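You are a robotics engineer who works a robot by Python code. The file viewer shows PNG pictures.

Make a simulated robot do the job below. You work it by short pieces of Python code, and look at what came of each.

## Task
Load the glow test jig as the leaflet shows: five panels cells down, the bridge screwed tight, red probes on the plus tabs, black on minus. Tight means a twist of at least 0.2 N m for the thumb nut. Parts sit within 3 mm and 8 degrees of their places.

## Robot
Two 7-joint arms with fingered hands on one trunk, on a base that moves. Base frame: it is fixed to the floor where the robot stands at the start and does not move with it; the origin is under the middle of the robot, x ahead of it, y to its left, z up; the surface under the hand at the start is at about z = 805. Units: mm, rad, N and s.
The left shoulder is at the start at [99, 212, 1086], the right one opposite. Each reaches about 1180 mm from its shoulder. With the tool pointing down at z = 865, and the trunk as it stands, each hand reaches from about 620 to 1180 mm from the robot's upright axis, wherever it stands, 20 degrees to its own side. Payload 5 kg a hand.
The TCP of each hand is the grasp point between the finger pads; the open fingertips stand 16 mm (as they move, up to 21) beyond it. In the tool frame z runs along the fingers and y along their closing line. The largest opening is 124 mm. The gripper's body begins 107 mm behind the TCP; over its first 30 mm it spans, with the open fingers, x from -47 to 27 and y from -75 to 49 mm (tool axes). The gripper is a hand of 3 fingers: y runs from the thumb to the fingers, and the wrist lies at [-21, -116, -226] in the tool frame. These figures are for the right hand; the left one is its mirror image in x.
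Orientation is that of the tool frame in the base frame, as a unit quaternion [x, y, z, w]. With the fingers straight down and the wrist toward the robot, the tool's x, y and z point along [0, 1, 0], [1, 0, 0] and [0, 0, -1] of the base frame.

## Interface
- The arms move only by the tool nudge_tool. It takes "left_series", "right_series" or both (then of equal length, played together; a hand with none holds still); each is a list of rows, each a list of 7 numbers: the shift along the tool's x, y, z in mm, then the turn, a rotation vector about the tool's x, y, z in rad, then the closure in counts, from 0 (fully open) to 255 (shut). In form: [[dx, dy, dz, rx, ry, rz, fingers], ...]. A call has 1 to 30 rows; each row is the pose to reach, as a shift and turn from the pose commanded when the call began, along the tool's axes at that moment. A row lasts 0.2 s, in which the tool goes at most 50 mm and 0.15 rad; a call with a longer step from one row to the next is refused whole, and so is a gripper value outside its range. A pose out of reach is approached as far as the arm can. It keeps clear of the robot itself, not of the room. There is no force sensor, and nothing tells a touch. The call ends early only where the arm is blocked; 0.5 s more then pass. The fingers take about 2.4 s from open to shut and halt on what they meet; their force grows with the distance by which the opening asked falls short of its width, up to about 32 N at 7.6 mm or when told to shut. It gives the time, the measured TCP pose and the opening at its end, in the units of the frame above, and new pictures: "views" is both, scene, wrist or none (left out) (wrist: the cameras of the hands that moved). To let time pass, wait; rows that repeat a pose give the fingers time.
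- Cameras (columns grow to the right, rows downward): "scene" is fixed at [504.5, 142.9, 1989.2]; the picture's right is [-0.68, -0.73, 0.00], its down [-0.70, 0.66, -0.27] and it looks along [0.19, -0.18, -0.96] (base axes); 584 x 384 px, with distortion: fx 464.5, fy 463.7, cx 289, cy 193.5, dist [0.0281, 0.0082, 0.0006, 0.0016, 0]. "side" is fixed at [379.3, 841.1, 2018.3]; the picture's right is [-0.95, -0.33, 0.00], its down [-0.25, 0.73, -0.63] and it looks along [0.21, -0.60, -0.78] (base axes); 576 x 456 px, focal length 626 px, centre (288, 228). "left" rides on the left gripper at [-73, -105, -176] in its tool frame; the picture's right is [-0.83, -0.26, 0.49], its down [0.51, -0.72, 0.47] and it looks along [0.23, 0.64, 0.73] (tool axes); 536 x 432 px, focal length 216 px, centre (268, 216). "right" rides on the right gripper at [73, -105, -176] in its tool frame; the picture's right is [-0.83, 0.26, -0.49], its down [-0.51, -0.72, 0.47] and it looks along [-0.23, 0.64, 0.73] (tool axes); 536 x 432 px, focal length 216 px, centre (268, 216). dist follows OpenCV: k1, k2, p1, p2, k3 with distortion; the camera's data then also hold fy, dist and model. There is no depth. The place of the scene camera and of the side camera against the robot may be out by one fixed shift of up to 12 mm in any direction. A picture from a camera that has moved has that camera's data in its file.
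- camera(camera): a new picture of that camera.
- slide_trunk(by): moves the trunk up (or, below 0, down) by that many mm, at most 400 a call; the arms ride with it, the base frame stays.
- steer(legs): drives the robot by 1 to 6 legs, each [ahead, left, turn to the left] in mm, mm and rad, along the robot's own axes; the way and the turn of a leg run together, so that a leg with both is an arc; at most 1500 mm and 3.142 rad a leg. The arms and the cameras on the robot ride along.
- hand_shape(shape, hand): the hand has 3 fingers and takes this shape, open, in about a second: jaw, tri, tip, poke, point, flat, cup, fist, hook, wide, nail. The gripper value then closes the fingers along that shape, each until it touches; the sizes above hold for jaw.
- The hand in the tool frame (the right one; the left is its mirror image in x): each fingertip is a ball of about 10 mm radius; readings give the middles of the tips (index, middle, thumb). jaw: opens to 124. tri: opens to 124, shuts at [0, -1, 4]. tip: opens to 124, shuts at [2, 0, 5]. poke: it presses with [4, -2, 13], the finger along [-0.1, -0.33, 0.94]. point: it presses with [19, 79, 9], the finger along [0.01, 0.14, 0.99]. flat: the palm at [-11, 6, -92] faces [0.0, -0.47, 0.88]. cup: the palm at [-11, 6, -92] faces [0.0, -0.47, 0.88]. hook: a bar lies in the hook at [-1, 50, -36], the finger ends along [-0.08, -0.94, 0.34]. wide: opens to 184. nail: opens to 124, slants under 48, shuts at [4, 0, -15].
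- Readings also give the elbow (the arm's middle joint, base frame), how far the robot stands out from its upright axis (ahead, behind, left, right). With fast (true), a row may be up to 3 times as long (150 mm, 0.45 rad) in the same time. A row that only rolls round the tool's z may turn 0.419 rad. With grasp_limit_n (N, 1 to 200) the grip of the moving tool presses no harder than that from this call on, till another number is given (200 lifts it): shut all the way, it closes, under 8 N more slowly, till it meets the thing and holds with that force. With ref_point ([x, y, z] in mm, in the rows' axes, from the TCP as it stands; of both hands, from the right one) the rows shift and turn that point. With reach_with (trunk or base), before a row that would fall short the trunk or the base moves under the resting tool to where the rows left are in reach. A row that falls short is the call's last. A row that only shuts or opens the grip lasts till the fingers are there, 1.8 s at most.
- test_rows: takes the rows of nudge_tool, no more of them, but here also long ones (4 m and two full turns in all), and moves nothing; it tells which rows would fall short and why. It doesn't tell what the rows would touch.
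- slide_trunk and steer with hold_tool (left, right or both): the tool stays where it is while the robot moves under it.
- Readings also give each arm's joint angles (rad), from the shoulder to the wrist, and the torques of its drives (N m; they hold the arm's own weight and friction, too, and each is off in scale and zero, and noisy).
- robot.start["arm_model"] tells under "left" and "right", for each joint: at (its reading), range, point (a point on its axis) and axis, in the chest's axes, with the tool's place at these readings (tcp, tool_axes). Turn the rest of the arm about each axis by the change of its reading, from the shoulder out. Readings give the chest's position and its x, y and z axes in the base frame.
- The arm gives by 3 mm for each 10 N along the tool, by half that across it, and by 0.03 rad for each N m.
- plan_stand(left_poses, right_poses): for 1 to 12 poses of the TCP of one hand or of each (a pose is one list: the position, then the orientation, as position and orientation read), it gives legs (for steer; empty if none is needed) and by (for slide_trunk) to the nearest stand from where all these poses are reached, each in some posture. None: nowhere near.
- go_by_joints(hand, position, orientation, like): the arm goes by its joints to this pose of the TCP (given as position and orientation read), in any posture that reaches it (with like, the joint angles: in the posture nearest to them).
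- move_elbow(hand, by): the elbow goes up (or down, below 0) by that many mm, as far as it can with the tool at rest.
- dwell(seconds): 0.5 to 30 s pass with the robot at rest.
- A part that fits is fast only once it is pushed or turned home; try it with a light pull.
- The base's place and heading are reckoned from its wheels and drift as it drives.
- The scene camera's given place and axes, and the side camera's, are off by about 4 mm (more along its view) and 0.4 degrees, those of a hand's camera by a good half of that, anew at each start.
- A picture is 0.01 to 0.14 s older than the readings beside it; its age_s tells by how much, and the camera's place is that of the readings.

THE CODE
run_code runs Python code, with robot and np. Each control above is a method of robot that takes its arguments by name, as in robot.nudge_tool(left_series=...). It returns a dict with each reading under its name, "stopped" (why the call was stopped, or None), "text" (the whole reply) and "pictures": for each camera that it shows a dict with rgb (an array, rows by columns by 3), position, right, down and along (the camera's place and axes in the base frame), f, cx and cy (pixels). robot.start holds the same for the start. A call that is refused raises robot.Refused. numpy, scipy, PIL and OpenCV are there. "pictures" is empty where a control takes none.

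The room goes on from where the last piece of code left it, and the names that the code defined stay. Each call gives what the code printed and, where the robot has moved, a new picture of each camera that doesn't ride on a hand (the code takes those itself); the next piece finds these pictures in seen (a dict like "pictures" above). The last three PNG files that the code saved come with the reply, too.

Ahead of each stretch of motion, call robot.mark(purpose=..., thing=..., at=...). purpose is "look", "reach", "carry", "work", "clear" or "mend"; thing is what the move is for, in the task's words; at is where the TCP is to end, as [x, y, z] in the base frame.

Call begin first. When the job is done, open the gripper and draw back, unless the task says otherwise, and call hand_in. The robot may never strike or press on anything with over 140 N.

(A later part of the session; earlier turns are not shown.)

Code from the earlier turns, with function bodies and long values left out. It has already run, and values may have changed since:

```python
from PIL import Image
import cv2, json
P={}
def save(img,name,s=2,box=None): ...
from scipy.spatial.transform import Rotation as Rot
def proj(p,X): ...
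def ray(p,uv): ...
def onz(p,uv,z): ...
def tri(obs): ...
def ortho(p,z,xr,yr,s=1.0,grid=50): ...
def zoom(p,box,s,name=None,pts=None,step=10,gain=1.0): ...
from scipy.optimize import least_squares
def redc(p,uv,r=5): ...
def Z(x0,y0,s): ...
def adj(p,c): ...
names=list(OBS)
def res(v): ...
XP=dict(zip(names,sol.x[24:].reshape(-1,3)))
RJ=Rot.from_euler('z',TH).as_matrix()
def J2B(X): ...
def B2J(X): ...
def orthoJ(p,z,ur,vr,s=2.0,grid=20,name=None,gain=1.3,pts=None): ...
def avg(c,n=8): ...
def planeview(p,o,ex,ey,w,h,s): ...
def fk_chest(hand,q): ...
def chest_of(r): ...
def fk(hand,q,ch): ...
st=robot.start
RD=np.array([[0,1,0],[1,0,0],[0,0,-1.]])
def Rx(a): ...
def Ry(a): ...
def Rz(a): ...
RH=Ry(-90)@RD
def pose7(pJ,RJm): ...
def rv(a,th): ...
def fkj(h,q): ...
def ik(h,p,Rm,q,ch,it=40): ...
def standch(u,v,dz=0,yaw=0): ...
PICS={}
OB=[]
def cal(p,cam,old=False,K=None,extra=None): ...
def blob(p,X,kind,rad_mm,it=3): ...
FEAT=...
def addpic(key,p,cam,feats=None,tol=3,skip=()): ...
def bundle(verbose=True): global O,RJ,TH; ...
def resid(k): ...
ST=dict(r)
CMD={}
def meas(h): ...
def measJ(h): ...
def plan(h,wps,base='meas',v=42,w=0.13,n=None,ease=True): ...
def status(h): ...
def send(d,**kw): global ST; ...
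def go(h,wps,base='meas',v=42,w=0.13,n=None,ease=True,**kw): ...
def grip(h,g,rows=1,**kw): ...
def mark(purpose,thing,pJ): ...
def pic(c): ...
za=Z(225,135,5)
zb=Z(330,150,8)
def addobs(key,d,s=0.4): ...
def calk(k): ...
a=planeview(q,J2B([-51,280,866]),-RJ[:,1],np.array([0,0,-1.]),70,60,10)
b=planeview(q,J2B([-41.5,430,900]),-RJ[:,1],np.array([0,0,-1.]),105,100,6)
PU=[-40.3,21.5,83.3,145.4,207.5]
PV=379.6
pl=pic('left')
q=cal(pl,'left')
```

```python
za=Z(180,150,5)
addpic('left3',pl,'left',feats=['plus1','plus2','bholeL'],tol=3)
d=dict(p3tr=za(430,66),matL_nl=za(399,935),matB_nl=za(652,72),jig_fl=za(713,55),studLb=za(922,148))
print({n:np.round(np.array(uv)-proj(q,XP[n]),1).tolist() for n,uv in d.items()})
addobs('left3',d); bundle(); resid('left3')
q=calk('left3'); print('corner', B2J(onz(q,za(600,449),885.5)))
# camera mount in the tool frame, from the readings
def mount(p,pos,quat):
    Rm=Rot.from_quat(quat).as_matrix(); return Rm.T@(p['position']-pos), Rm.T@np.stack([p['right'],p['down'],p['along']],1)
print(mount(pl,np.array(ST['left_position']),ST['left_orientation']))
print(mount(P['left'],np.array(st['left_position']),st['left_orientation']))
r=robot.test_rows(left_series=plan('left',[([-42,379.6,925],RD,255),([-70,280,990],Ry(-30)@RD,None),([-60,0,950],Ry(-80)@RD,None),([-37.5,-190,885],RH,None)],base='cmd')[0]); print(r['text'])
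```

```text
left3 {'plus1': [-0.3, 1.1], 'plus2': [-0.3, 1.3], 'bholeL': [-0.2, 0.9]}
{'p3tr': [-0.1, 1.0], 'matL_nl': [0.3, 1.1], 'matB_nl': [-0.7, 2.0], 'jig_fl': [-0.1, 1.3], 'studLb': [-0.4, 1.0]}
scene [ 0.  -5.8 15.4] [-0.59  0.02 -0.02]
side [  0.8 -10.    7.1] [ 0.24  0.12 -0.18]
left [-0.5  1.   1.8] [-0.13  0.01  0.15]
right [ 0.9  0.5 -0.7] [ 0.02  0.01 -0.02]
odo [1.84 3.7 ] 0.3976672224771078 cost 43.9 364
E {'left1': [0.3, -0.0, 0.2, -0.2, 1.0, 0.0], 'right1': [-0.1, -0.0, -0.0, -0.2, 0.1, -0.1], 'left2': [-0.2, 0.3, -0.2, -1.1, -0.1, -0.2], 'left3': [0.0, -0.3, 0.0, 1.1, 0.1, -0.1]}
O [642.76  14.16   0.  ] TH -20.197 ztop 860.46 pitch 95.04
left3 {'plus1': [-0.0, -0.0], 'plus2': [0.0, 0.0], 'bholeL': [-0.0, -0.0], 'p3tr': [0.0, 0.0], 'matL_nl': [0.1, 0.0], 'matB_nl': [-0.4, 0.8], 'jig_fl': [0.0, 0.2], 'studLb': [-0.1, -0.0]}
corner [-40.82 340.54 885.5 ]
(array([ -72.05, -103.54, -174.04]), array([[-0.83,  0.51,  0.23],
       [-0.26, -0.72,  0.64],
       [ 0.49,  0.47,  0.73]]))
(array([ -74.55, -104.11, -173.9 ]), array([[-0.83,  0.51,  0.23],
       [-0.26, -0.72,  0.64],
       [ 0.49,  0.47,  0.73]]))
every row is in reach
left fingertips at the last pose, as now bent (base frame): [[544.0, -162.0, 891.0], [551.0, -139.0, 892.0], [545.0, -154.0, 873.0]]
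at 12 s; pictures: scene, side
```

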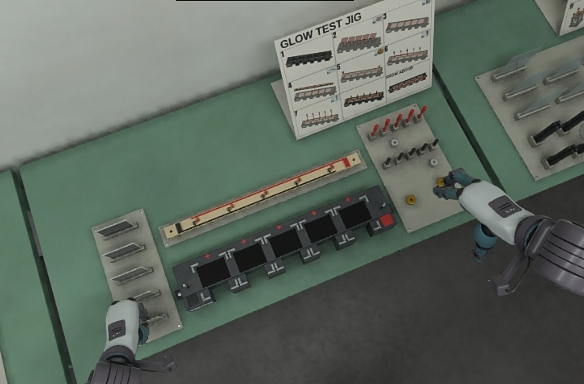

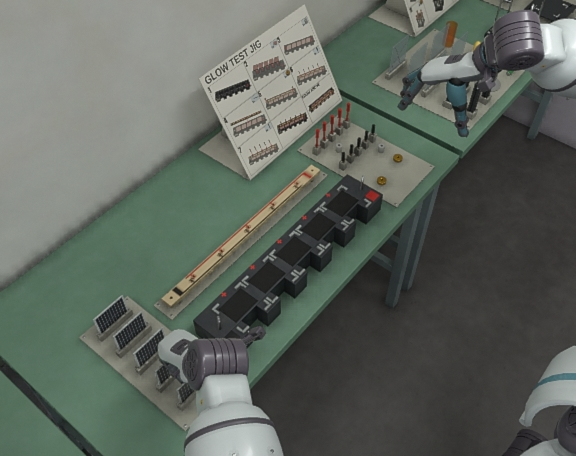

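```python
np.set_printoptions(precision=4)
for k,pos,qt in [('left0',st['left_position'],st['left_orientation']),('left1',[627.0,269.5,1100.4],[0.818,0.575,-0.001,-0.002]),('left3',ST['left_position'],ST['left_orientation']),('right0',st['right_position'],st['right_orientation']),('right1',ST['right_position'],ST['right_orientation']),('right1',[420.6,-228.9,1134.0],[0.818,0.575,0.0,0.001])]:
    a,b=mount(PICS[k]['p'],np.array(pos),qt); print(k,a.round(1),b[:,2],b[:,0])
rr=robot.camera(camera='left'); print({k:v for k,v in rr.items() if k!='pictures'},rr['pictures']['left']['position'],pl['position'])
np.set_printoptions(precision=2)
NV=[190,95,0,-95,-190]
mark('carry','panel',[-37.5,NV[4],880])
go('left',[([-40,379.6,925],RD,255),([-70,280,990],Ry(-30)@RD,None),([-62,-20,950],Ry(-78)@RD,None),([-40,-180,900],RH,None),([-38.5,-190,882],RH,None)],base='cmd')
pr=pic('right'); ps=pic('scene'); pd=pic('side'); pl=pic('left')
zoom(pr,(20,140,260,330),4,'a.png',None,10,1.2); zoom(ps,(290,170,430,330),6,'b.png',None,10,1.2); save(pl['rgb'],'l.png')
```

```text
left0 [ -74.6 -104.1 -173.9] [0.2287 0.6416 0.7321] [-0.8309 -0.2631  0.4902]
left1 [ -71.2 -104.5 -175.2] [0.2319 0.6432 0.7297] [-0.8299 -0.2604  0.4934]
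left3 [ -72.1 -103.5 -174. ] [0.2315 0.6402 0.7325] [-0.8298 -0.263   0.4922]
right0 [  73.2 -105.5 -175.8] [-0.2321  0.6422  0.7305] [-0.8301  0.2606 -0.4929]
right1 [  73.5 -104.7 -175.5] [-0.2306  0.6396  0.7333] [-0.831   0.2628 -0.4903]
right1 [  74.  -104.6 -176.5] [-0.2306  0.6396  0.7333] [-0.831   0.2628 -0.4903]
{'stopped': None, 'text': 'taken', 'taken': ''} [ 612.2  351.2 1057.2] [ 612.2  351.2 1057.2]
left t 15.9 J [ -38.  -190.9  881.8] err [ 0.5 -0.9 -0.2] [-0.02  0.11  0.16] gap 0.0 q [ 0.91  0.08 -1.22  1.42 -1.82 -1.28  1.88] elb [-457.  223.  828.] tips [[-8.9, 6.2, 5.2], [15.4, 8.4, 3.9], [0.0, -9.9, 3.4]]
at 16 s; pictures: scene, side, a.png, b.png, l.png
```

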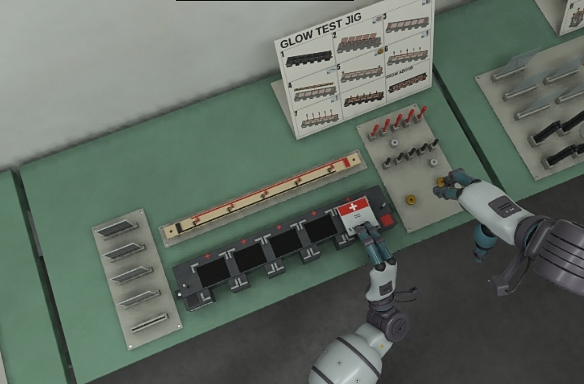

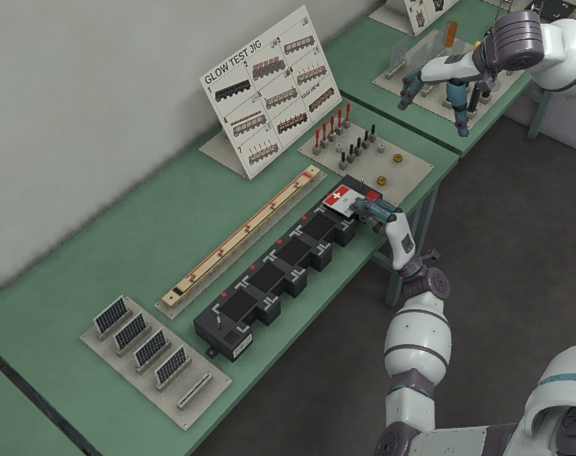

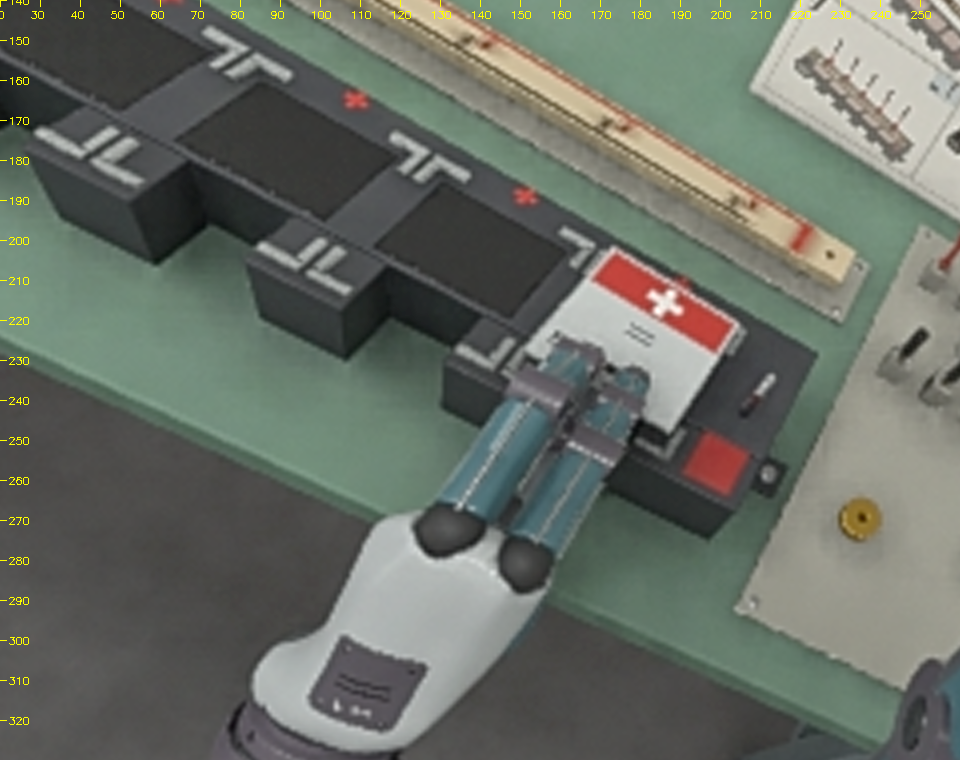

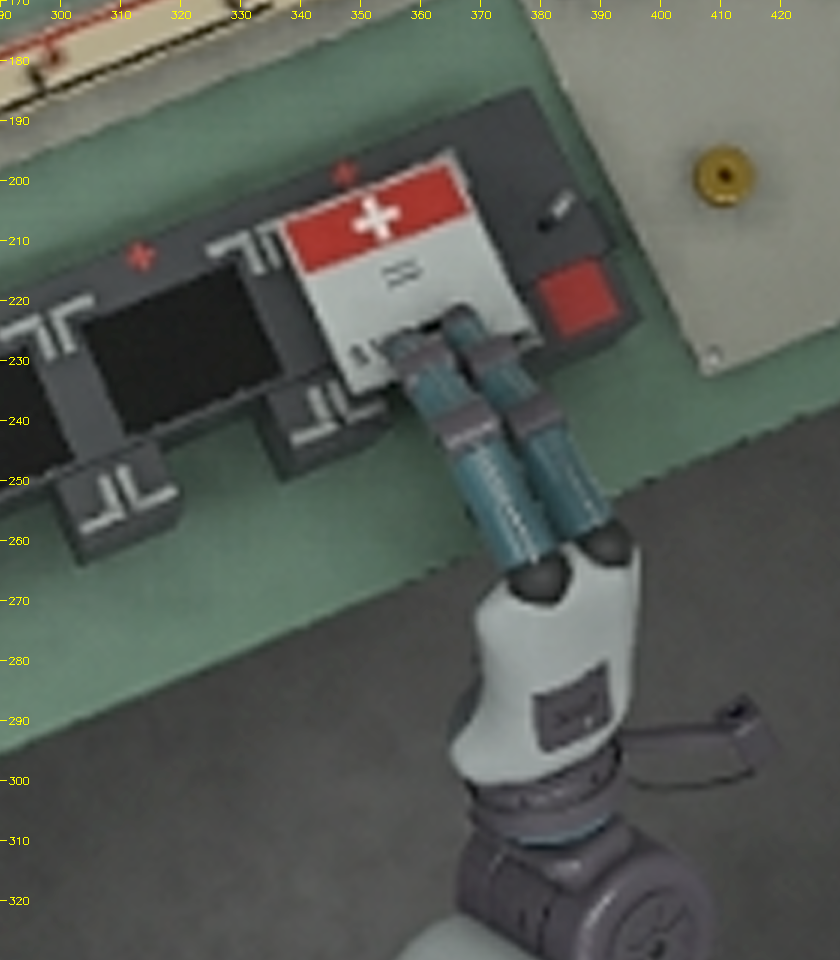

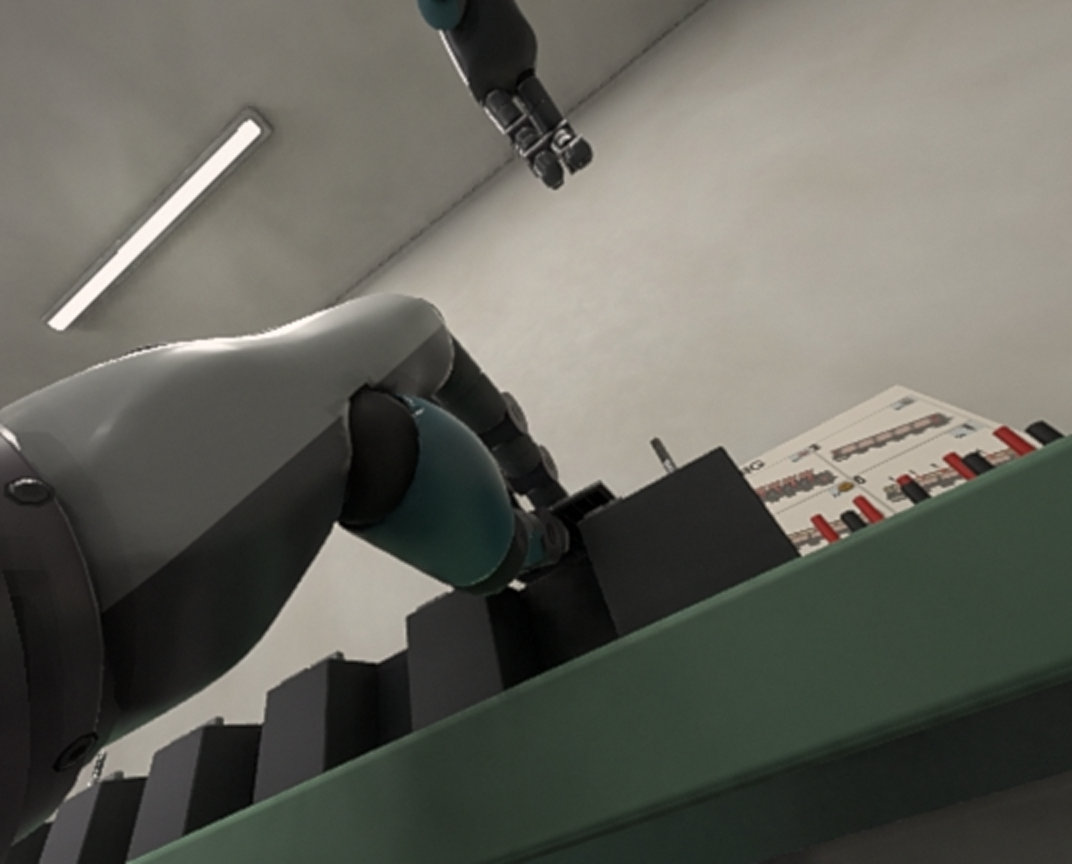

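```python
def corners_fit(views,c0,size=80.0):
    pass
qs,qd,qr,ql=cal(ps,'scene'),cal(pd,'side'),cal(pr,'right'),cal(pl,'left')
addpic('right2',pr,'right',feats=['plus2','plus3','plus4','redsq','bholeL','bholeR','nut1','nut2','sp2'],tol=2); bundle(False); qr=calk('right2'); qs,qd=cal(ps,'scene'),cal(pd,'side')
sq=lambda u,v:[[u+a,v+b] for a in(-40,40) for b in(-40,40)]
ims=[orthoJ(q_,883,(-60,60),(-250,-130),4.5,10,pts=sq(0,-190),gain=1.0) for q_ in (qs,qd,qr)]
Image.fromarray(np.hstack(ims)).save('a.png')
# thumb outline in the tool frame (cut with the plane x=0)
pt,Rt=meas('left')
for uv in [(345,525),(400,562),(440,585),(470,593),(500,590),(530,578),(560,562),(250,645),(150,725),(90,800)]:
    d=Rt.T@ray(ql,np.array(uv)/2); o=Rt.T@(ql['position']-pt); print(uv,np.round(o+d*(0-o[0])/d[0]),np.round(o+d*(10-o[0])/d[0]))
zoom(pd,(310,170,450,300),7,'b.png',None,10,1.2);
```

```text
right2 {'plus2': [0.9, 0.5], 'plus3': [0.8, 0.5], 'plus4': [0.5, 0.3], 'redsq': [0.5, 0.1], 'bholeL': [1.4, 0.8], 'bholeR': [0.2, 0.1], 'nut1': [0.2, 0.2], 'nut2': [0.0, 0.2], 'sp2': [-0.0, 0.1]}
O [642.94  14.14   0.  ] TH -20.192 ztop 860.43 pitch 95.02
(345, 525) [   0.  -43. -111.] [  10.  -35. -102.]
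(400, 562) [  0. -48. -93.] [ 10. -40. -82.]
(440, 585) [  0. -51. -78.] [ 10. -44. -65.]
(470, 593) [  0. -51. -64.] [ 10. -43. -49.]
(500, 590) [  0. -46. -46.] [ 10. -38. -28.]
(530, 578) [  0. -36. -20.] [ 10. -26.   1.]
(560, 562) [  0. -18.  18.] [10. -6. 44.]
(250, 645) [   0.  -73. -129.] [  10.  -68. -123.]
(150, 725) [   0.  -84. -140.] [  10.  -81. -135.]
(90, 800) [   0.  -91. -144.] [  10.  -89. -140.]
at 16 s; pictures: a.png, b.png
```

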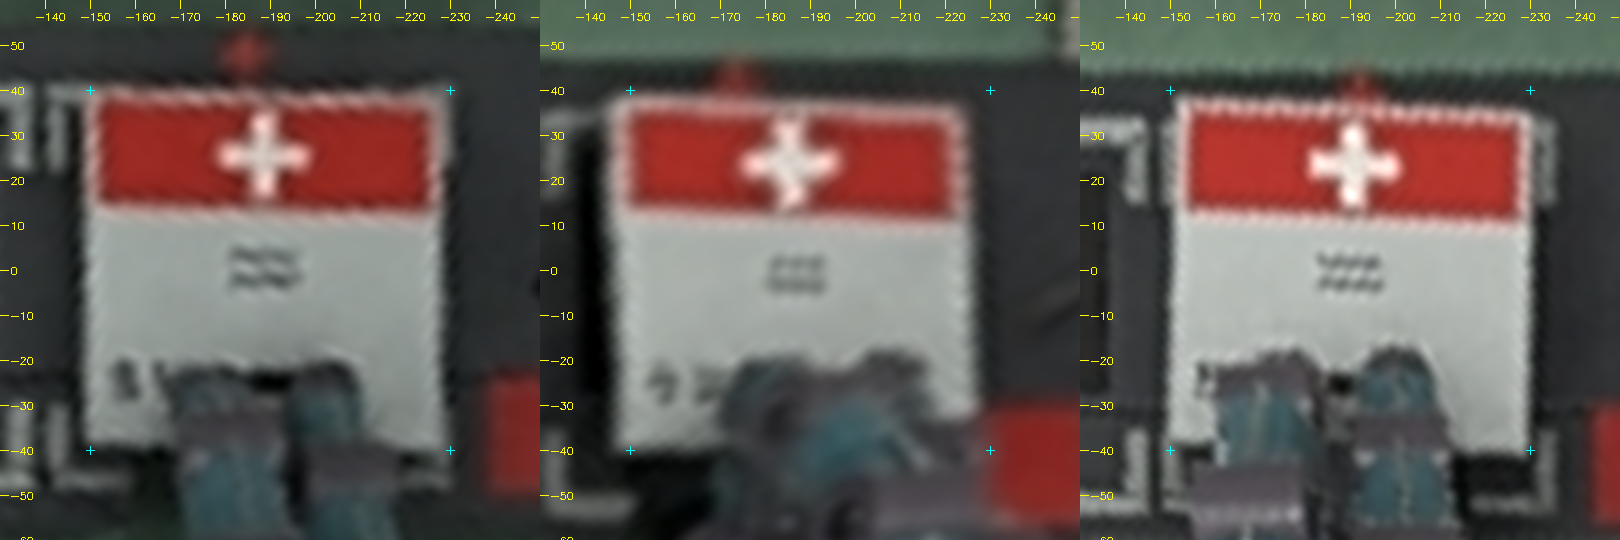

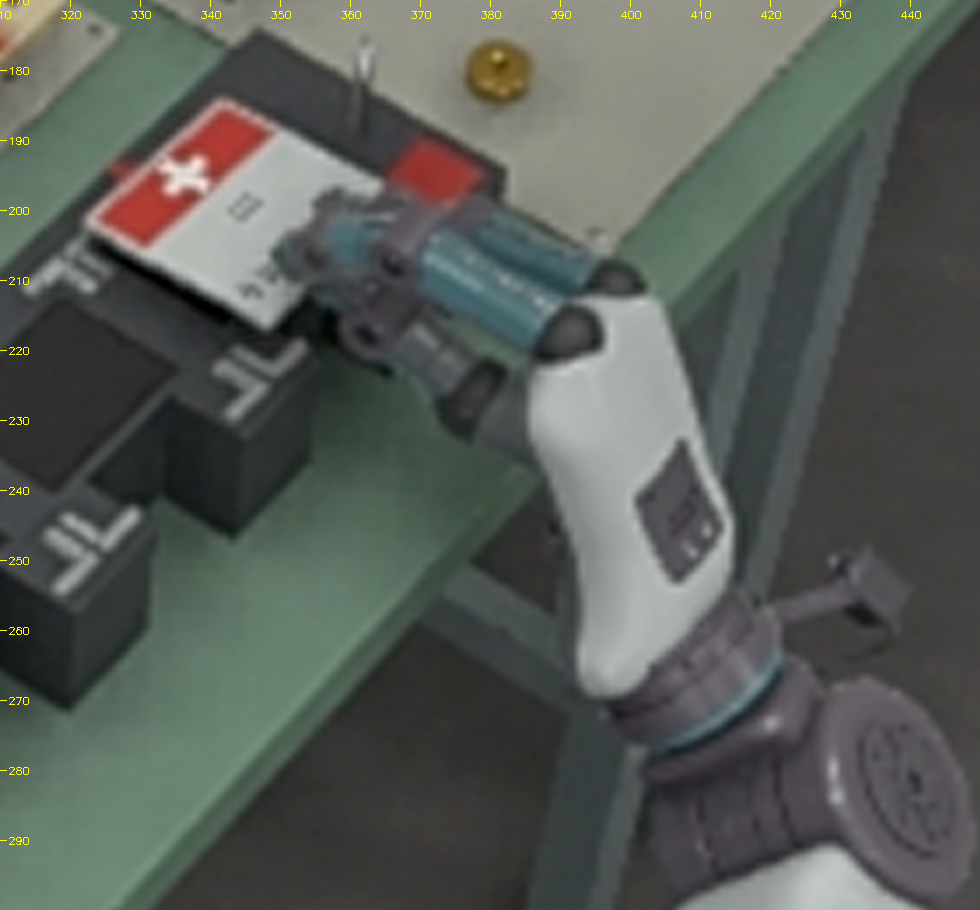

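```python
BAND=[12.3,37.3,37.3,26.0,9.5,2.6]  # band u0,u1,halfwidth, cross u, cross half length, half thickness
def sdbox(a,b,a0,a1,hb): return np.minimum(np.minimum(a-a0,a1-a),hb-np.abs(b))
def fitpanel(views,x0,band=None,free=(0,1,2,3,4,5),fitband=False,show=None):
    band=np.array(band or BAND,float); x0=np.array(x0,float); data=[]
    def frame(x): return J2B(x[:3]),RJ@Rot.from_euler('xyz',x[3:6],degrees=True).as_matrix()
    for q in views:
        c,Rm=frame(x0); cs=proj(q,np.array([c+Rm@[a,b,0] for a in(-50,50) for b in(-50,50)]))
        H,W=q['rgb'].shape[:2]
        lo=np.maximum(cs.min(0).astype(int),0); hi=np.minimum(cs.max(0).astype(int)+1,[W,H])
        uv=np.array([(u,v) for v in range(lo[1],hi[1]) for u in range(lo[0],hi[0])]); d=np.array([ray(q,t) for t in uv])
        t=((c-q['position'])@Rm[:,2])/(d@Rm[:,2]); l=(q['position']+d*t[:,None]-c)@Rm
        rgb=q['rgb'][uv[:,1],uv[:,0]].astype(float)
        m1=(l[:,0]>5)&(l[:,0]<42.5)&(np.abs(l[:,1])<44)
        m2=(l[:,0]>-16)&(l[:,0]<6)&(np.abs(np.abs(l[:,1])-40)<7)
        mm=np.median(t)/q['f']
        data.append((q,d[m1],(rgb[:,0]-rgb[:,1])[m1],d[m2],rgb[m2].mean(1),mm))
    def res(v):
        x=x0.copy(); x[list(free)]=v[:len(free)]; bd=v[len(free):] if fitband else band
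        c,Rm=frame(x); r=[]
        for q,d1,y1,d2,y2,mm in data:
            def loc(d):
                t=((c-q['position'])@Rm[:,2])/(d@Rm[:,2]); return (q['position']+d*t[:,None]-c)@Rm
            sm=lambda s:0.5+0.5*np.tanh(s/(0.75*mm))
            l=loc(d1); a,b=l[:,0],l[:,1]
            m=sm(sdbox(a,b,bd[0],bd[1],bd[2]))*(1-sm(np.maximum(sdbox(a,b,bd[3]-bd[4],bd[3]+bd[4],bd[5]),sdbox(a,b,bd[3]-bd[5],bd[3]+bd[5],bd[4]))))
            A=np.c_[m,np.ones_like(m)]; r.append((A@np.linalg.lstsq(A,y1,rcond=None)[0]-y1)/8)
            l=loc(d2); m=sm(40-np.abs(l[:,1])); A=np.c_[m,np.ones_like(m)]; r.append((A@np.linalg.lstsq(A,y2,rcond=None)[0]-y2)/12)
        if fitband: r.append([(bd[1]+0-bd[2])*30])
        return np.concatenate(r)
    s=least_squares(res,np.r_[x0[list(free)],band if fitband else []],loss='soft_l1',diff_step=None)
    x=x0.copy(); x[list(free)]=s.x[:len(free)]
    if fitband: print('band',s.x[len(free):])
    c,Rm=frame(x); co=np.array([B2J(c+Rm@[a,b,0]) for a in(40,-40) for b in(40,-40)])
    print('panel',np.round(x,2),'rms',round(np.sqrt(np.mean(s.fun**2)),2),'corners FL FR NL NR',np.round(co,1).tolist())
    if show:
        ims=[]
        for q in views:
            im=planeview(q,c+Rm@[55,55,0],-Rm[:,1],-Rm[:,0],110,110,4); cv2.rectangle(im,(60,60),(380,380),(0,255,255),1); ims.append(im)
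        Image.fromarray(np.hstack(ims)).save(show)
    return x,s.x[len(free):]
x,b=fitpanel([qs,qd,qr],[0,-189,880,0,3,-1],fitband=True)
x,b=fitpanel([qs,qd,qr],x,band=list(b),fitband=True,show='a.png'); BAND=list(b)
```

```text
band [14.23 37.05 37.05 25.54  8.98  3.41]
panel [   1.01 -189.63  878.69    1.23    2.28   -1.06] rms 1.32 corners FL FR NL NR [[41.7, -150.4, 877.9], [40.2, -230.4, 876.2], [-38.2, -148.9, 881.1], [-39.7, -228.9, 879.4]]
band [14.25 37.02 37.02 25.54  9.    3.44]
panel [   1.02 -189.61  878.7     1.15    2.32   -1.09] rms 1.32 corners FL FR NL NR [[41.8, -150.4, 877.9], [40.2, -230.4, 876.3], [-38.1, -148.9, 881.1], [-39.7, -228.8, 879.5]]
at 16 s; pictures: a.png
```

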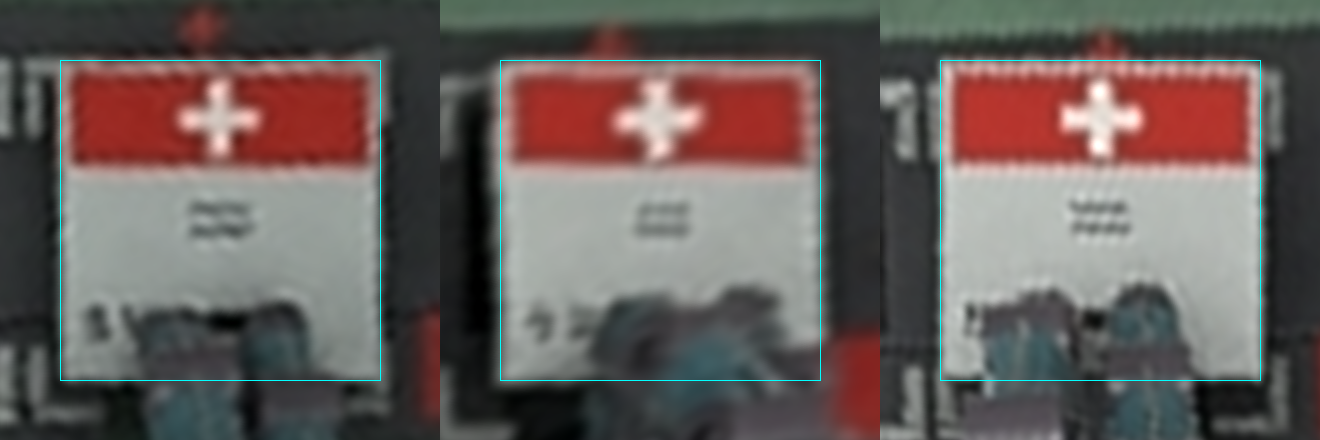

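```python
def gcent(q,u,v,z=862.2,hu=16,hv=28):
    us=np.arange(u+hu,u-hu,-0.25); vs=np.arange(v+hv,v-hv,-0.25); V,U=np.meshgrid(vs,us)
    uv=proj(q,J2B(np.stack([U,V,np.full_like(U,z)],-1))).astype(np.float32)
    H,W=q['rgb'].shape[:2]
    if uv.min()<1 or uv[...,0].max()>W-2 or uv[...,1].max()>H-2: return None
    im=cv2.remap(q['rgb'],uv[...,0],uv[...,1],cv2.INTER_LINEAR).astype(float); g=im.min(-1)
    bg=np.percentile(g,45); hi=np.percentile(g,95); w=np.clip((g-bg)/(hi-bg)-0.2,0,0.5)
    return np.array([(w*U).sum(),(w*V).sum()])/w.sum(),w.sum()/16/0.5
PICS['scene1']=dict(p=ps,cam='scene',old=False)
for v in [142.5,47.5,-47.5,-142.5]:
    for k in ['scene0','left0','left1','left2','right0','right1']:
        a=gcent(calk(k),37,v,hu=15); b=gcent(calk(k),-37,v,hu=15)
        if a and b: print(v,k,a[0],b[0],'mid',(a[0]+b[0])/2,round(a[1]),round(b[1]))
del PICS['scene1']
a=orthoJ(calk('left2'),864,(-55,55),(135,245),6,10); b=orthoJ(calk('right0'),864,(-55,55),(-245,-135),6,10)
Image.fromarray(np.hstack([a,b])).save('a.png')
```

```text
142.5 scene0 [ 38.96 142.47] [-40.16 142.95] mid [ -0.6  142.71] 345 327
142.5 left0 [ 39.44 142.68] [-39.37 142.45] mid [  0.03 142.56] 381 345
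142.5 left1 [ 39.88 142.31] [-39.26 142.45] mid [  0.31 142.38] 427 348
47.5 scene0 [39.24 47.44] [-39.65  47.93] mid [-0.21 47.68] 346 334
47.5 left0 [39.64 47.49] [-39.48  47.41] mid [ 0.08 47.45] 383 321
47.5 left1 [39.97 47.1 ] [-39.38  47.26] mid [ 0.3  47.18] 419 346
47.5 right1 [40.16 48.86] [-39.1   48.07] mid [ 0.53 48.47] 383 339
-47.5 scene0 [ 38.91 -47.38] [-39.74 -47.83] mid [ -0.42 -47.6 ] 347 324
-47.5 left1 [ 40.06 -48.17] [-39.26 -48.16] mid [  0.4  -48.17] 407 344
-47.5 right1 [ 39.75 -46.77] [-38.93 -47.13] mid [  0.41 -46.95] 406 336
-142.5 scene0 [  39.09 -142.5 ] [ -39.61 -142.2 ] mid [  -0.26 -142.35] 359 332
-142.5 right0 [  38.56 -141.43] [ -39.88 -142.18] mid [  -0.66 -141.8 ] 317 285
-142.5 right1 [  40.16 -142.3 ] [ -38.98 -142.47] mid [   0.59 -142.39] 392 344
at 16 s; pictures: a.png
```

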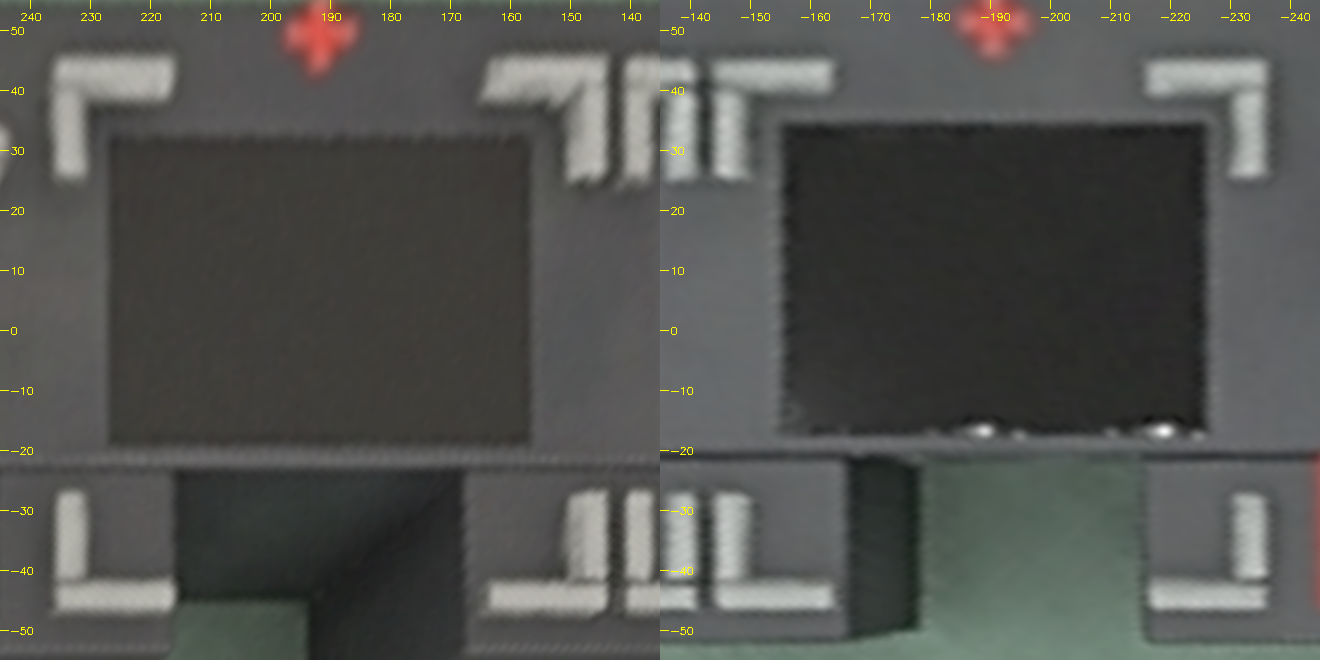

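```python
def cmdJ(h): return B2J(CMD[h][0]),RJ.T@CMD[h][1]
def corrected(h,x,xt):
    Ra=Rot.from_euler('xyz',x[3:6],degrees=True).as_matrix(); Rb=Rot.from_euler('xyz',xt[3:6],degrees=True).as_matrix()
    p,Rm=cmdJ(h); dR=Rb@Ra.T
    return np.array(xt[:3],float)+dR@(p-np.array(x[:3])),dR@Rm
def views3(right=True):
    vs=[avgc('scene'),avgc('side')]
    if right: vs.append(locR())
    return vs
def avgc(c,n=3):
    ims=[pic(c) for i in range(n)]; p=dict(ims[-1]); p['rgb']=np.mean([q['rgb'].astype(float) for q in ims],0).round().astype(np.uint8)
    return cal(p,c) if c in('scene','side') else p
def localize(p,cam,feats=None,tol=2.5,obs=None,verbose=False):
    """pose of one hand picture refined on known features"""
    q=cal(p,cam); ob=list(obs or [])
    for n in (FEAT if feats is None else feats):
        uv=blob(q,XP[n],*FEAT[n])
        if uv is not None and np.linalg.norm(uv-proj(q,XP[n]))<tol: ob.append((XP[n],uv,n))
    X=np.array([o[0] for o in ob]);U=np.array([o[1] for o in ob])
    f=lambda e: np.r_[((proj(cal(p,cam,extra=e),X)-U)/0.15).ravel(),e/[0.6,0.6,0.6,0.002,0.002,0.002]]
    s=least_squares(f,np.zeros(6),loss='soft_l1',f_scale=1.5,x_scale=[1,1,1,.003,.003,.003]); q=cal(p,cam,extra=s.x)
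    if verbose: print('loc',np.round(np.r_[s.x[:3],1000*s.x[3:]],1),{o[2]:np.round(o[1]-proj(q,o[0]),1).tolist() for o in ob})
    return q
RF=['plus2','plus3','plus4','redsq','bholeL','bholeR','nut1','nut2','sp2']
def locR(): return localize(avgc('right'),'right',RF)
p_,R_=corrected('left',x,[-0.2,-190,870.5,0,1.5,0]); print(p_)
mark('carry','panel',p_-[0,0,7])
go('left',[(p_,R_,None)],base='cmd',n=2)
x,_=fitpanel(views3(),[0,-190,870.5,0,1.5,0],show='a.png')
```

```text
[ -39.94 -191.15  873.26]
left t 16.8 J [ -39.3 -191.6  873.5] err [ 0.6 -0.4  0.2] [ 0.19 -0.    0.14] gap 0.0 q [ 0.9   0.06 -1.22  1.37 -1.85 -1.31  1.91] elb [-462.  211.  823.] tips [[-8.9, 6.2, 5.2], [15.1, 8.2, 3.7], [0.0, -9.9, 3.4]] 
panel [  -0.06 -190.36  870.55    0.66    2.     -0.04] rms 1.24 corners FL FR NL NR [[40.0, -150.4, 869.6], [39.9, -230.4, 868.7], [-40.0, -150.3, 872.4], [-40.1, -230.3, 871.5]]
at 17 s; pictures: scene, side, a.png
```

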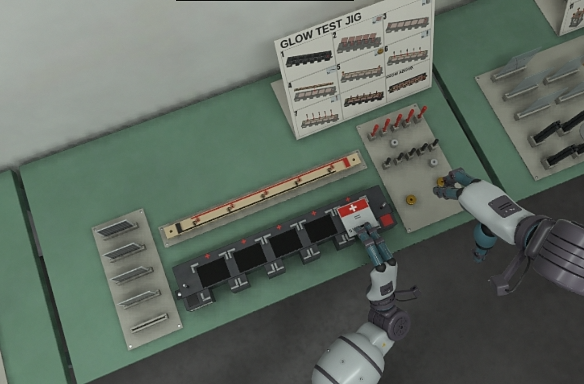

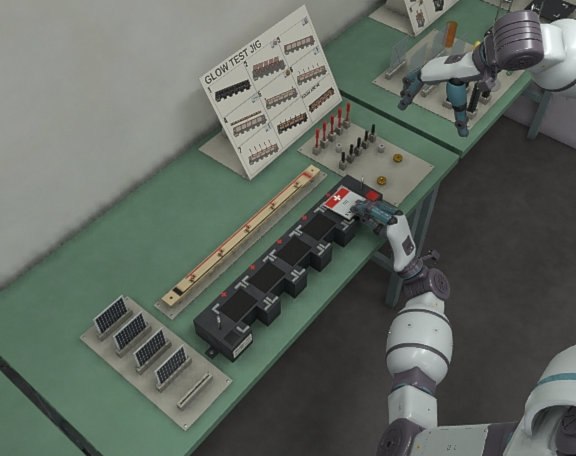

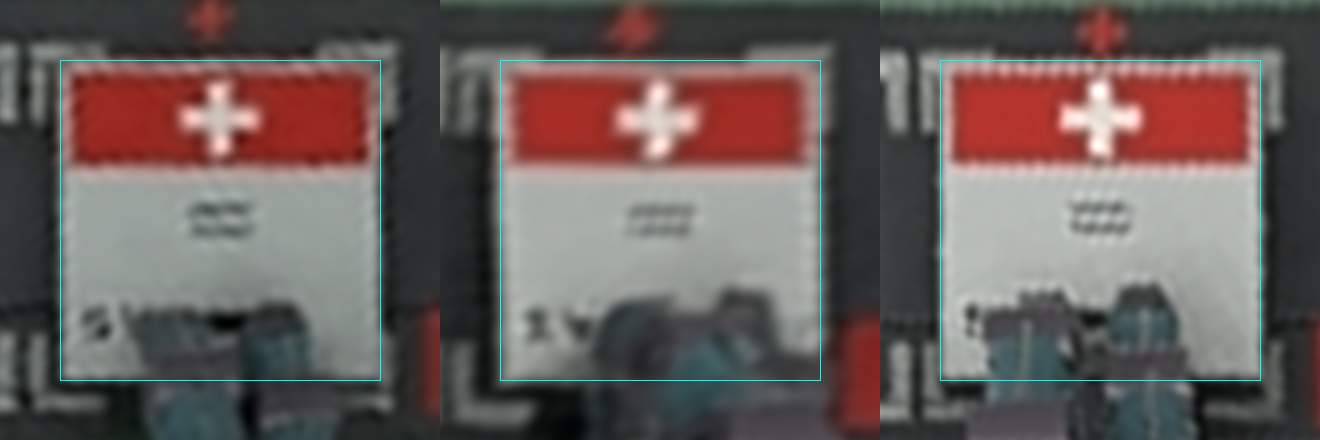

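```python
p_,R_=cmdJ('left')
go('left',[(p_+[-0.1,0.3,-8.3],R_,None)],base='cmd',n=3)
x,_=fitpanel(views3(),[0,-190,864,0,0.5,0],show='a.png'); print(ST['left_joint torques'])
```

```text
left t 17.6 J [ -39.7 -192.   865.3] err [ 0.3 -1.1  0.3] [ 0.19 -0.    0.14] gap 0.0 q [ 0.9   0.06 -1.23  1.35 -1.85 -1.32  1.93] elb [-462.  212.  826.] tips [[-8.9, 6.2, 5.2], [15.1, 7.1, 4.8], [0.0, -9.9, 3.4]] 
panel [  -0.23 -189.99  863.95   -0.28    0.24    0.15] rms 1.17 corners FL FR NL NR [[39.7, -149.9, 863.6], [39.9, -229.9, 864.0], [-40.3, -150.1, 863.9], [-40.1, -230.1, 864.3]]
[26.14, -10.83, 5.44, 16.6, -1.41, -0.62, 0.02]
at 18 s; pictures: scene, side, a.png
```

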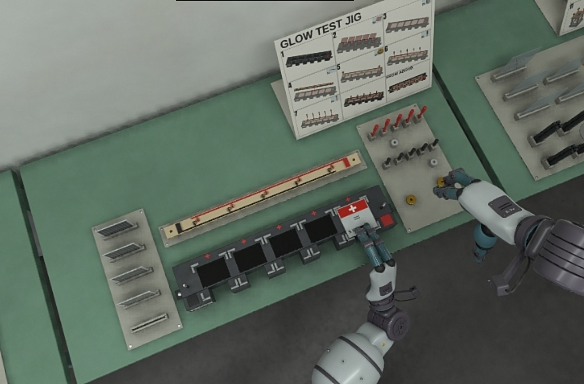

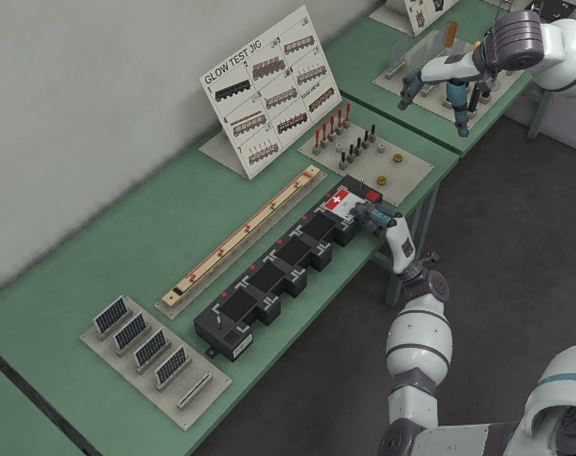

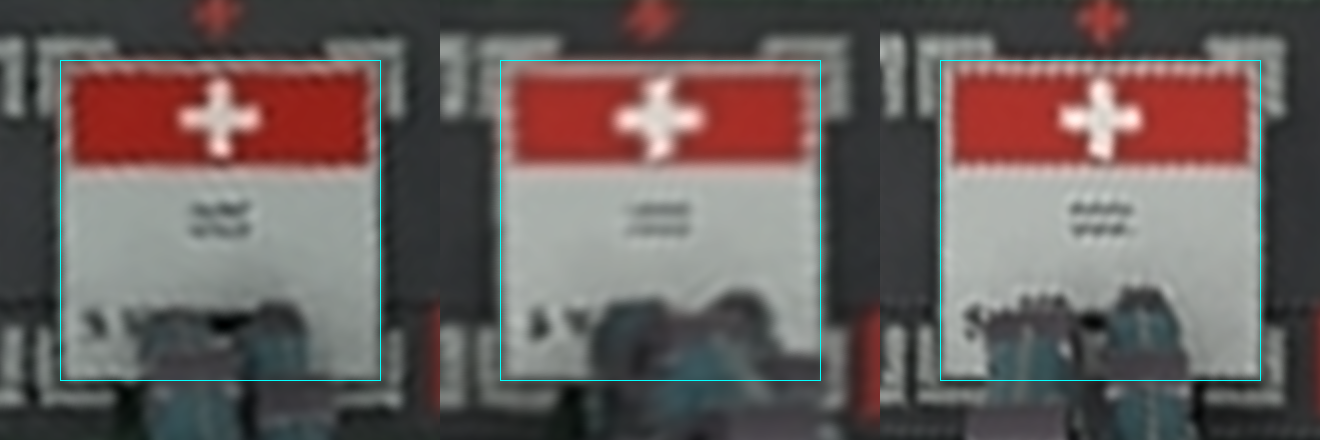

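```python
def release_panel(v):
    p_,R_=cmdJ('left'); mark('clear','panel',p_+[-28,0,1])
    grip('left',217); return p_,R_
def fetch_panel(i,vfrom,vto,p_,R_):
    tgt=np.array([PU[i]+1.0,PV+0.5,882.6]); mark('reach','panel',tgt)
    vm=0.5*(vfrom+PV)
    go('left',[(p_+[-14,0,1],R_,217),(p_+[-32,2,4],R_,215),([-78,vfrom+0.2*(PV-vfrom),930],Ry(-72)@RD,205),([-45+0.45*max(PU[i],0),vfrom+0.75*(PV-vfrom),975],Ry(-22)@RD,205),([tgt[0]-2,tgt[1]-2,930],RD,205),(tgt,RD,205)],base='cmd')
    grip('left',255,grasp_limit_n=20)
    hov=np.array([-39.5,vto-1.0,875]); mark('carry','panel',hov-[0,0,10])
    go('left',[(tgt+[0,0,36],RD,255),([-62+0.4*max(PU[i],0),PV+0.25*(vto-PV),985],Ry(-30)@RD,None),([-58,PV+0.8*(vto-PV),945],Ry(-76)@RD,None),([-40.5,vto+2,897],RHp,None),(hov,RHp,None)],base='cmd')
RHp=Rz(0.5)@Ry(-0.5)@Rx(-0.8)@RH
p_,R_=release_panel(-190)
fetch_panel(1,-190,-95,p_,R_)
RF=['plus2','plus3','plus5','redsq','bholeL','bholeR','nut1','nut2','sp2']
vs=views3()
x5,_=fitpanel(vs,[0,-190,864,0,0,0])
x,_=fitpanel(vs,[0,-95,872,0,1.5,0],show='a.png')
```

```text
left t 19.3 J [ -39.7 -191.7  864.9] err [ 0.3 -0.9 -0.1] [0.37 0.27 0.13] gap 19.3 q [ 0.9   0.06 -1.23  1.35 -1.85 -1.32  1.93] elb [-462.  212.  826.] tips [[-8.5, 19.4, 4.9], [15.3, 18.8, 4.2], [0.3, -20.1, 3.1]] 
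left t 23.7 J [ 21.7 379.3 882. ] err [-0.8 -0.8 -0.6] [ 0.25 -0.04 -0.01] gap 24.5 q [ 1.07  0.95 -0.58  1.8   0.78 -1.23  0.55] elb [-486.  591. 1026.] tips [[-8.8, 21.6, 4.7], [15.4, 21.5, 4.9], [0.3, -23.0, 2.2]] 
left t 25.2 J [ 21.7 379.3 881.9] err [-0.8 -0.8 -0.7] [ 0.25 -0.04 -0.01] gap 0.0 q [ 1.07  0.95 -0.58  1.8   0.77 -1.23  0.55] elb [-486.  591. 1026.] tips [[-8.2, 5.8, 5.6], [15.5, 7.1, 3.6], [0.0, -10.4, 3.1]] 
left t 28.9 J [-40.4 -96.6 874.6] err [-0.9 -0.6 -0.4] [0.   0.07 0.29] gap 0.0 q [ 0.75  0.19 -1.01  1.55 -1.97 -1.14  1.98] elb [-524.  275.  800.] tips [[-6.9, 6.2, 5.0], [15.0, 6.6, 4.5], [0.0, -10.4, 3.1]] 
panel [  -0.4  -189.66  862.68   -0.09   -1.47    0.13] rms 1.14 corners FL FR NL NR [[39.5, -149.6, 863.6], [39.7, -229.6, 863.8], [-40.5, -149.8, 861.6], [-40.3, -229.8, 861.7]]
panel [  0.16 -95.2  871.65   1.12   2.93   0.43] rms 1.3 corners FL FR NL NR [[39.9, -54.9, 870.4], [40.4, -134.9, 868.8], [-40.0, -55.5, 874.5], [-39.5, -135.5, 872.9]]
at 29 s; pictures: scene, side, a.png
```

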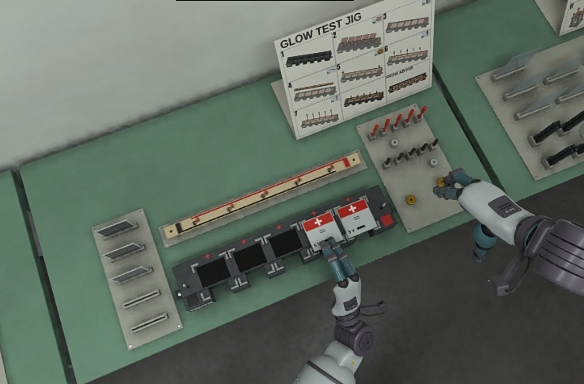

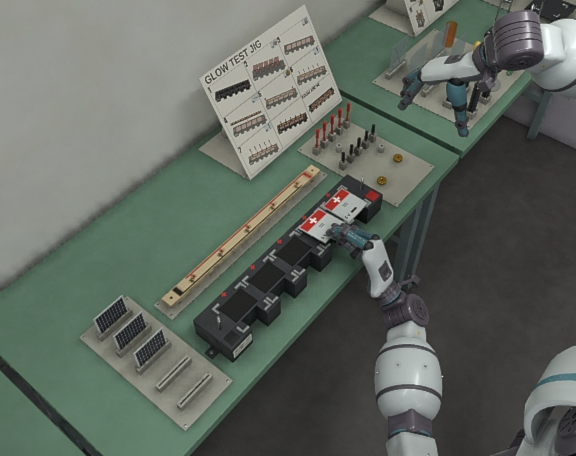

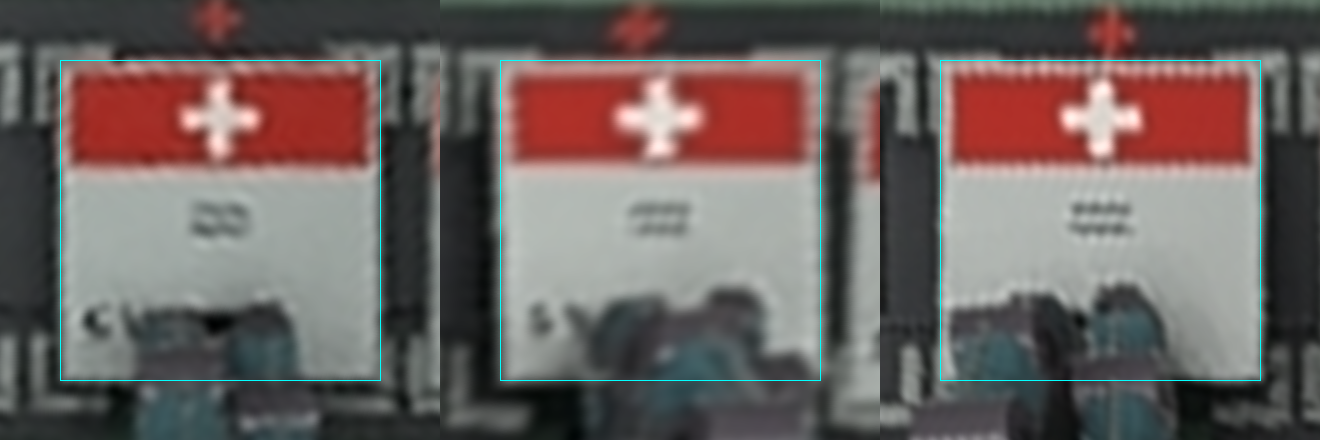

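```python
def seat_panel(x,v):
    xt=[-0.2,v,x[2]-1.5,x[3]*0.5,x[4]*0.7,0]
    p_,R_=corrected('left',x,xt); p2=p_.copy(); p2[2]=865.1
    mark('carry','panel',p2)
    go('left',[(p_,R_,None),(p2,R_,None)],base='cmd',n=4)
    return fitpanel(views3(),[0,v,864,0,0.5,0],show='a.png')[0]
x=seat_panel(x,-95)
```

```text
left t 30.1 J [-40.3 -95.5 865.5] err [-0.4 -0.1  0.4] [-0.12 -0.16  0.41] gap 0.0 q [ 0.76  0.19 -1.02  1.51 -1.99 -1.17  2.03] elb [-518.  273.  800.] tips [[-6.9, 6.2, 5.0], [15.0, 6.6, 4.5], [0.0, -10.4, 3.1]] 
panel [  0.11 -94.96 865.02   0.03  -1.69  -0.12] rms 1.22 corners FL FR NL NR [[40.2, -55.0, 866.2], [40.0, -135.0, 866.2], [-39.8, -54.9, 863.9], [-39.9, -134.9, 863.8]]
at 30 s; pictures: scene, side, a.png
```

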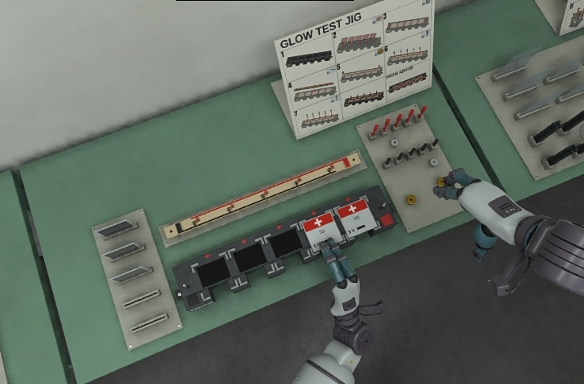

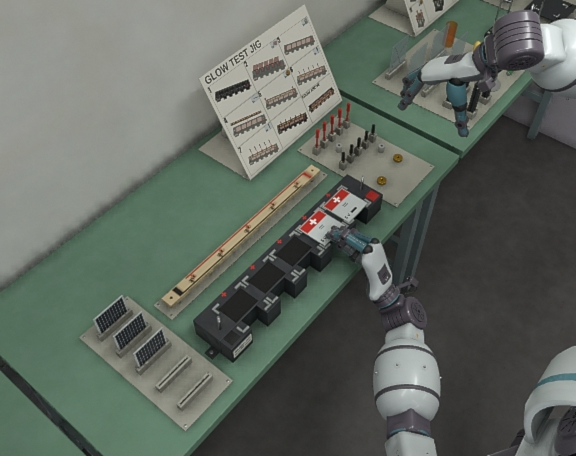

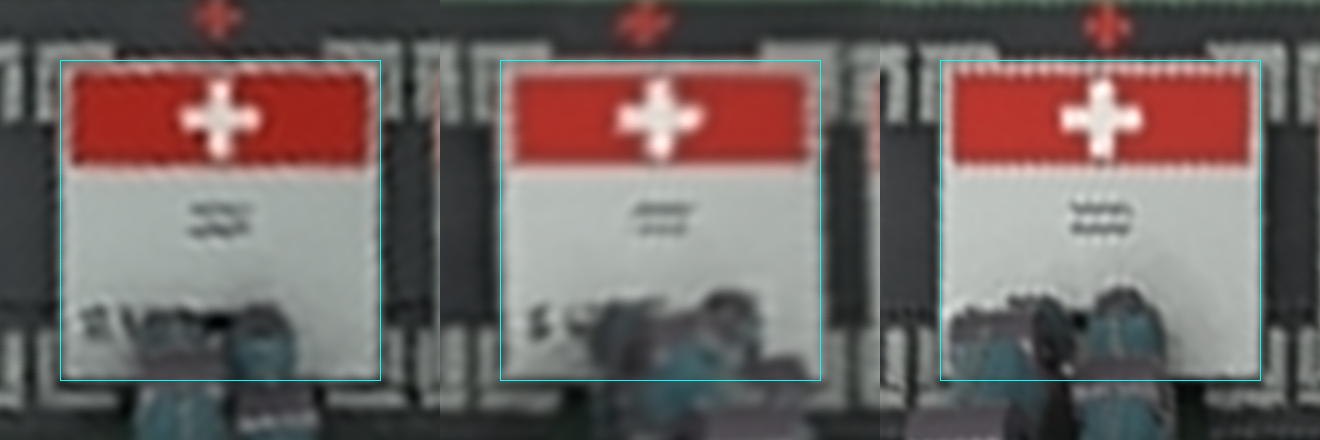

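```python
p_,R_=cmdJ('left'); mark('carry','panel',p_+[-0.9,0,0])
go('left',[(p_+[-0.9,0,0],R_,None)],base='cmd',n=1)
x=fitpanel(views3(),[0,-95,864,0,0.5,0],show='a.png')[0]
```

```text
left t 30.6 J [-41.3 -96.5 863.9] err [-0.4 -1.  -1.2] [-0.07 -0.09  0.36] gap 0.0 q [ 0.75  0.19 -1.02  1.51 -1.99 -1.17  2.03] elb [-523.  274.  803.] tips [[-6.9, 6.2, 5.0], [15.0, 6.6, 4.5], [0.0, -10.4, 3.1]] 
panel [ -0.67 -94.58 863.43   0.46  -0.36   0.1 ] rms 1.23 corners FL FR NL NR [[39.3, -54.5, 864.0], [39.4, -134.5, 863.4], [-40.7, -54.7, 863.5], [-40.6, -134.7, 862.9]]
at 31 s; pictures: scene, side, a.png
```

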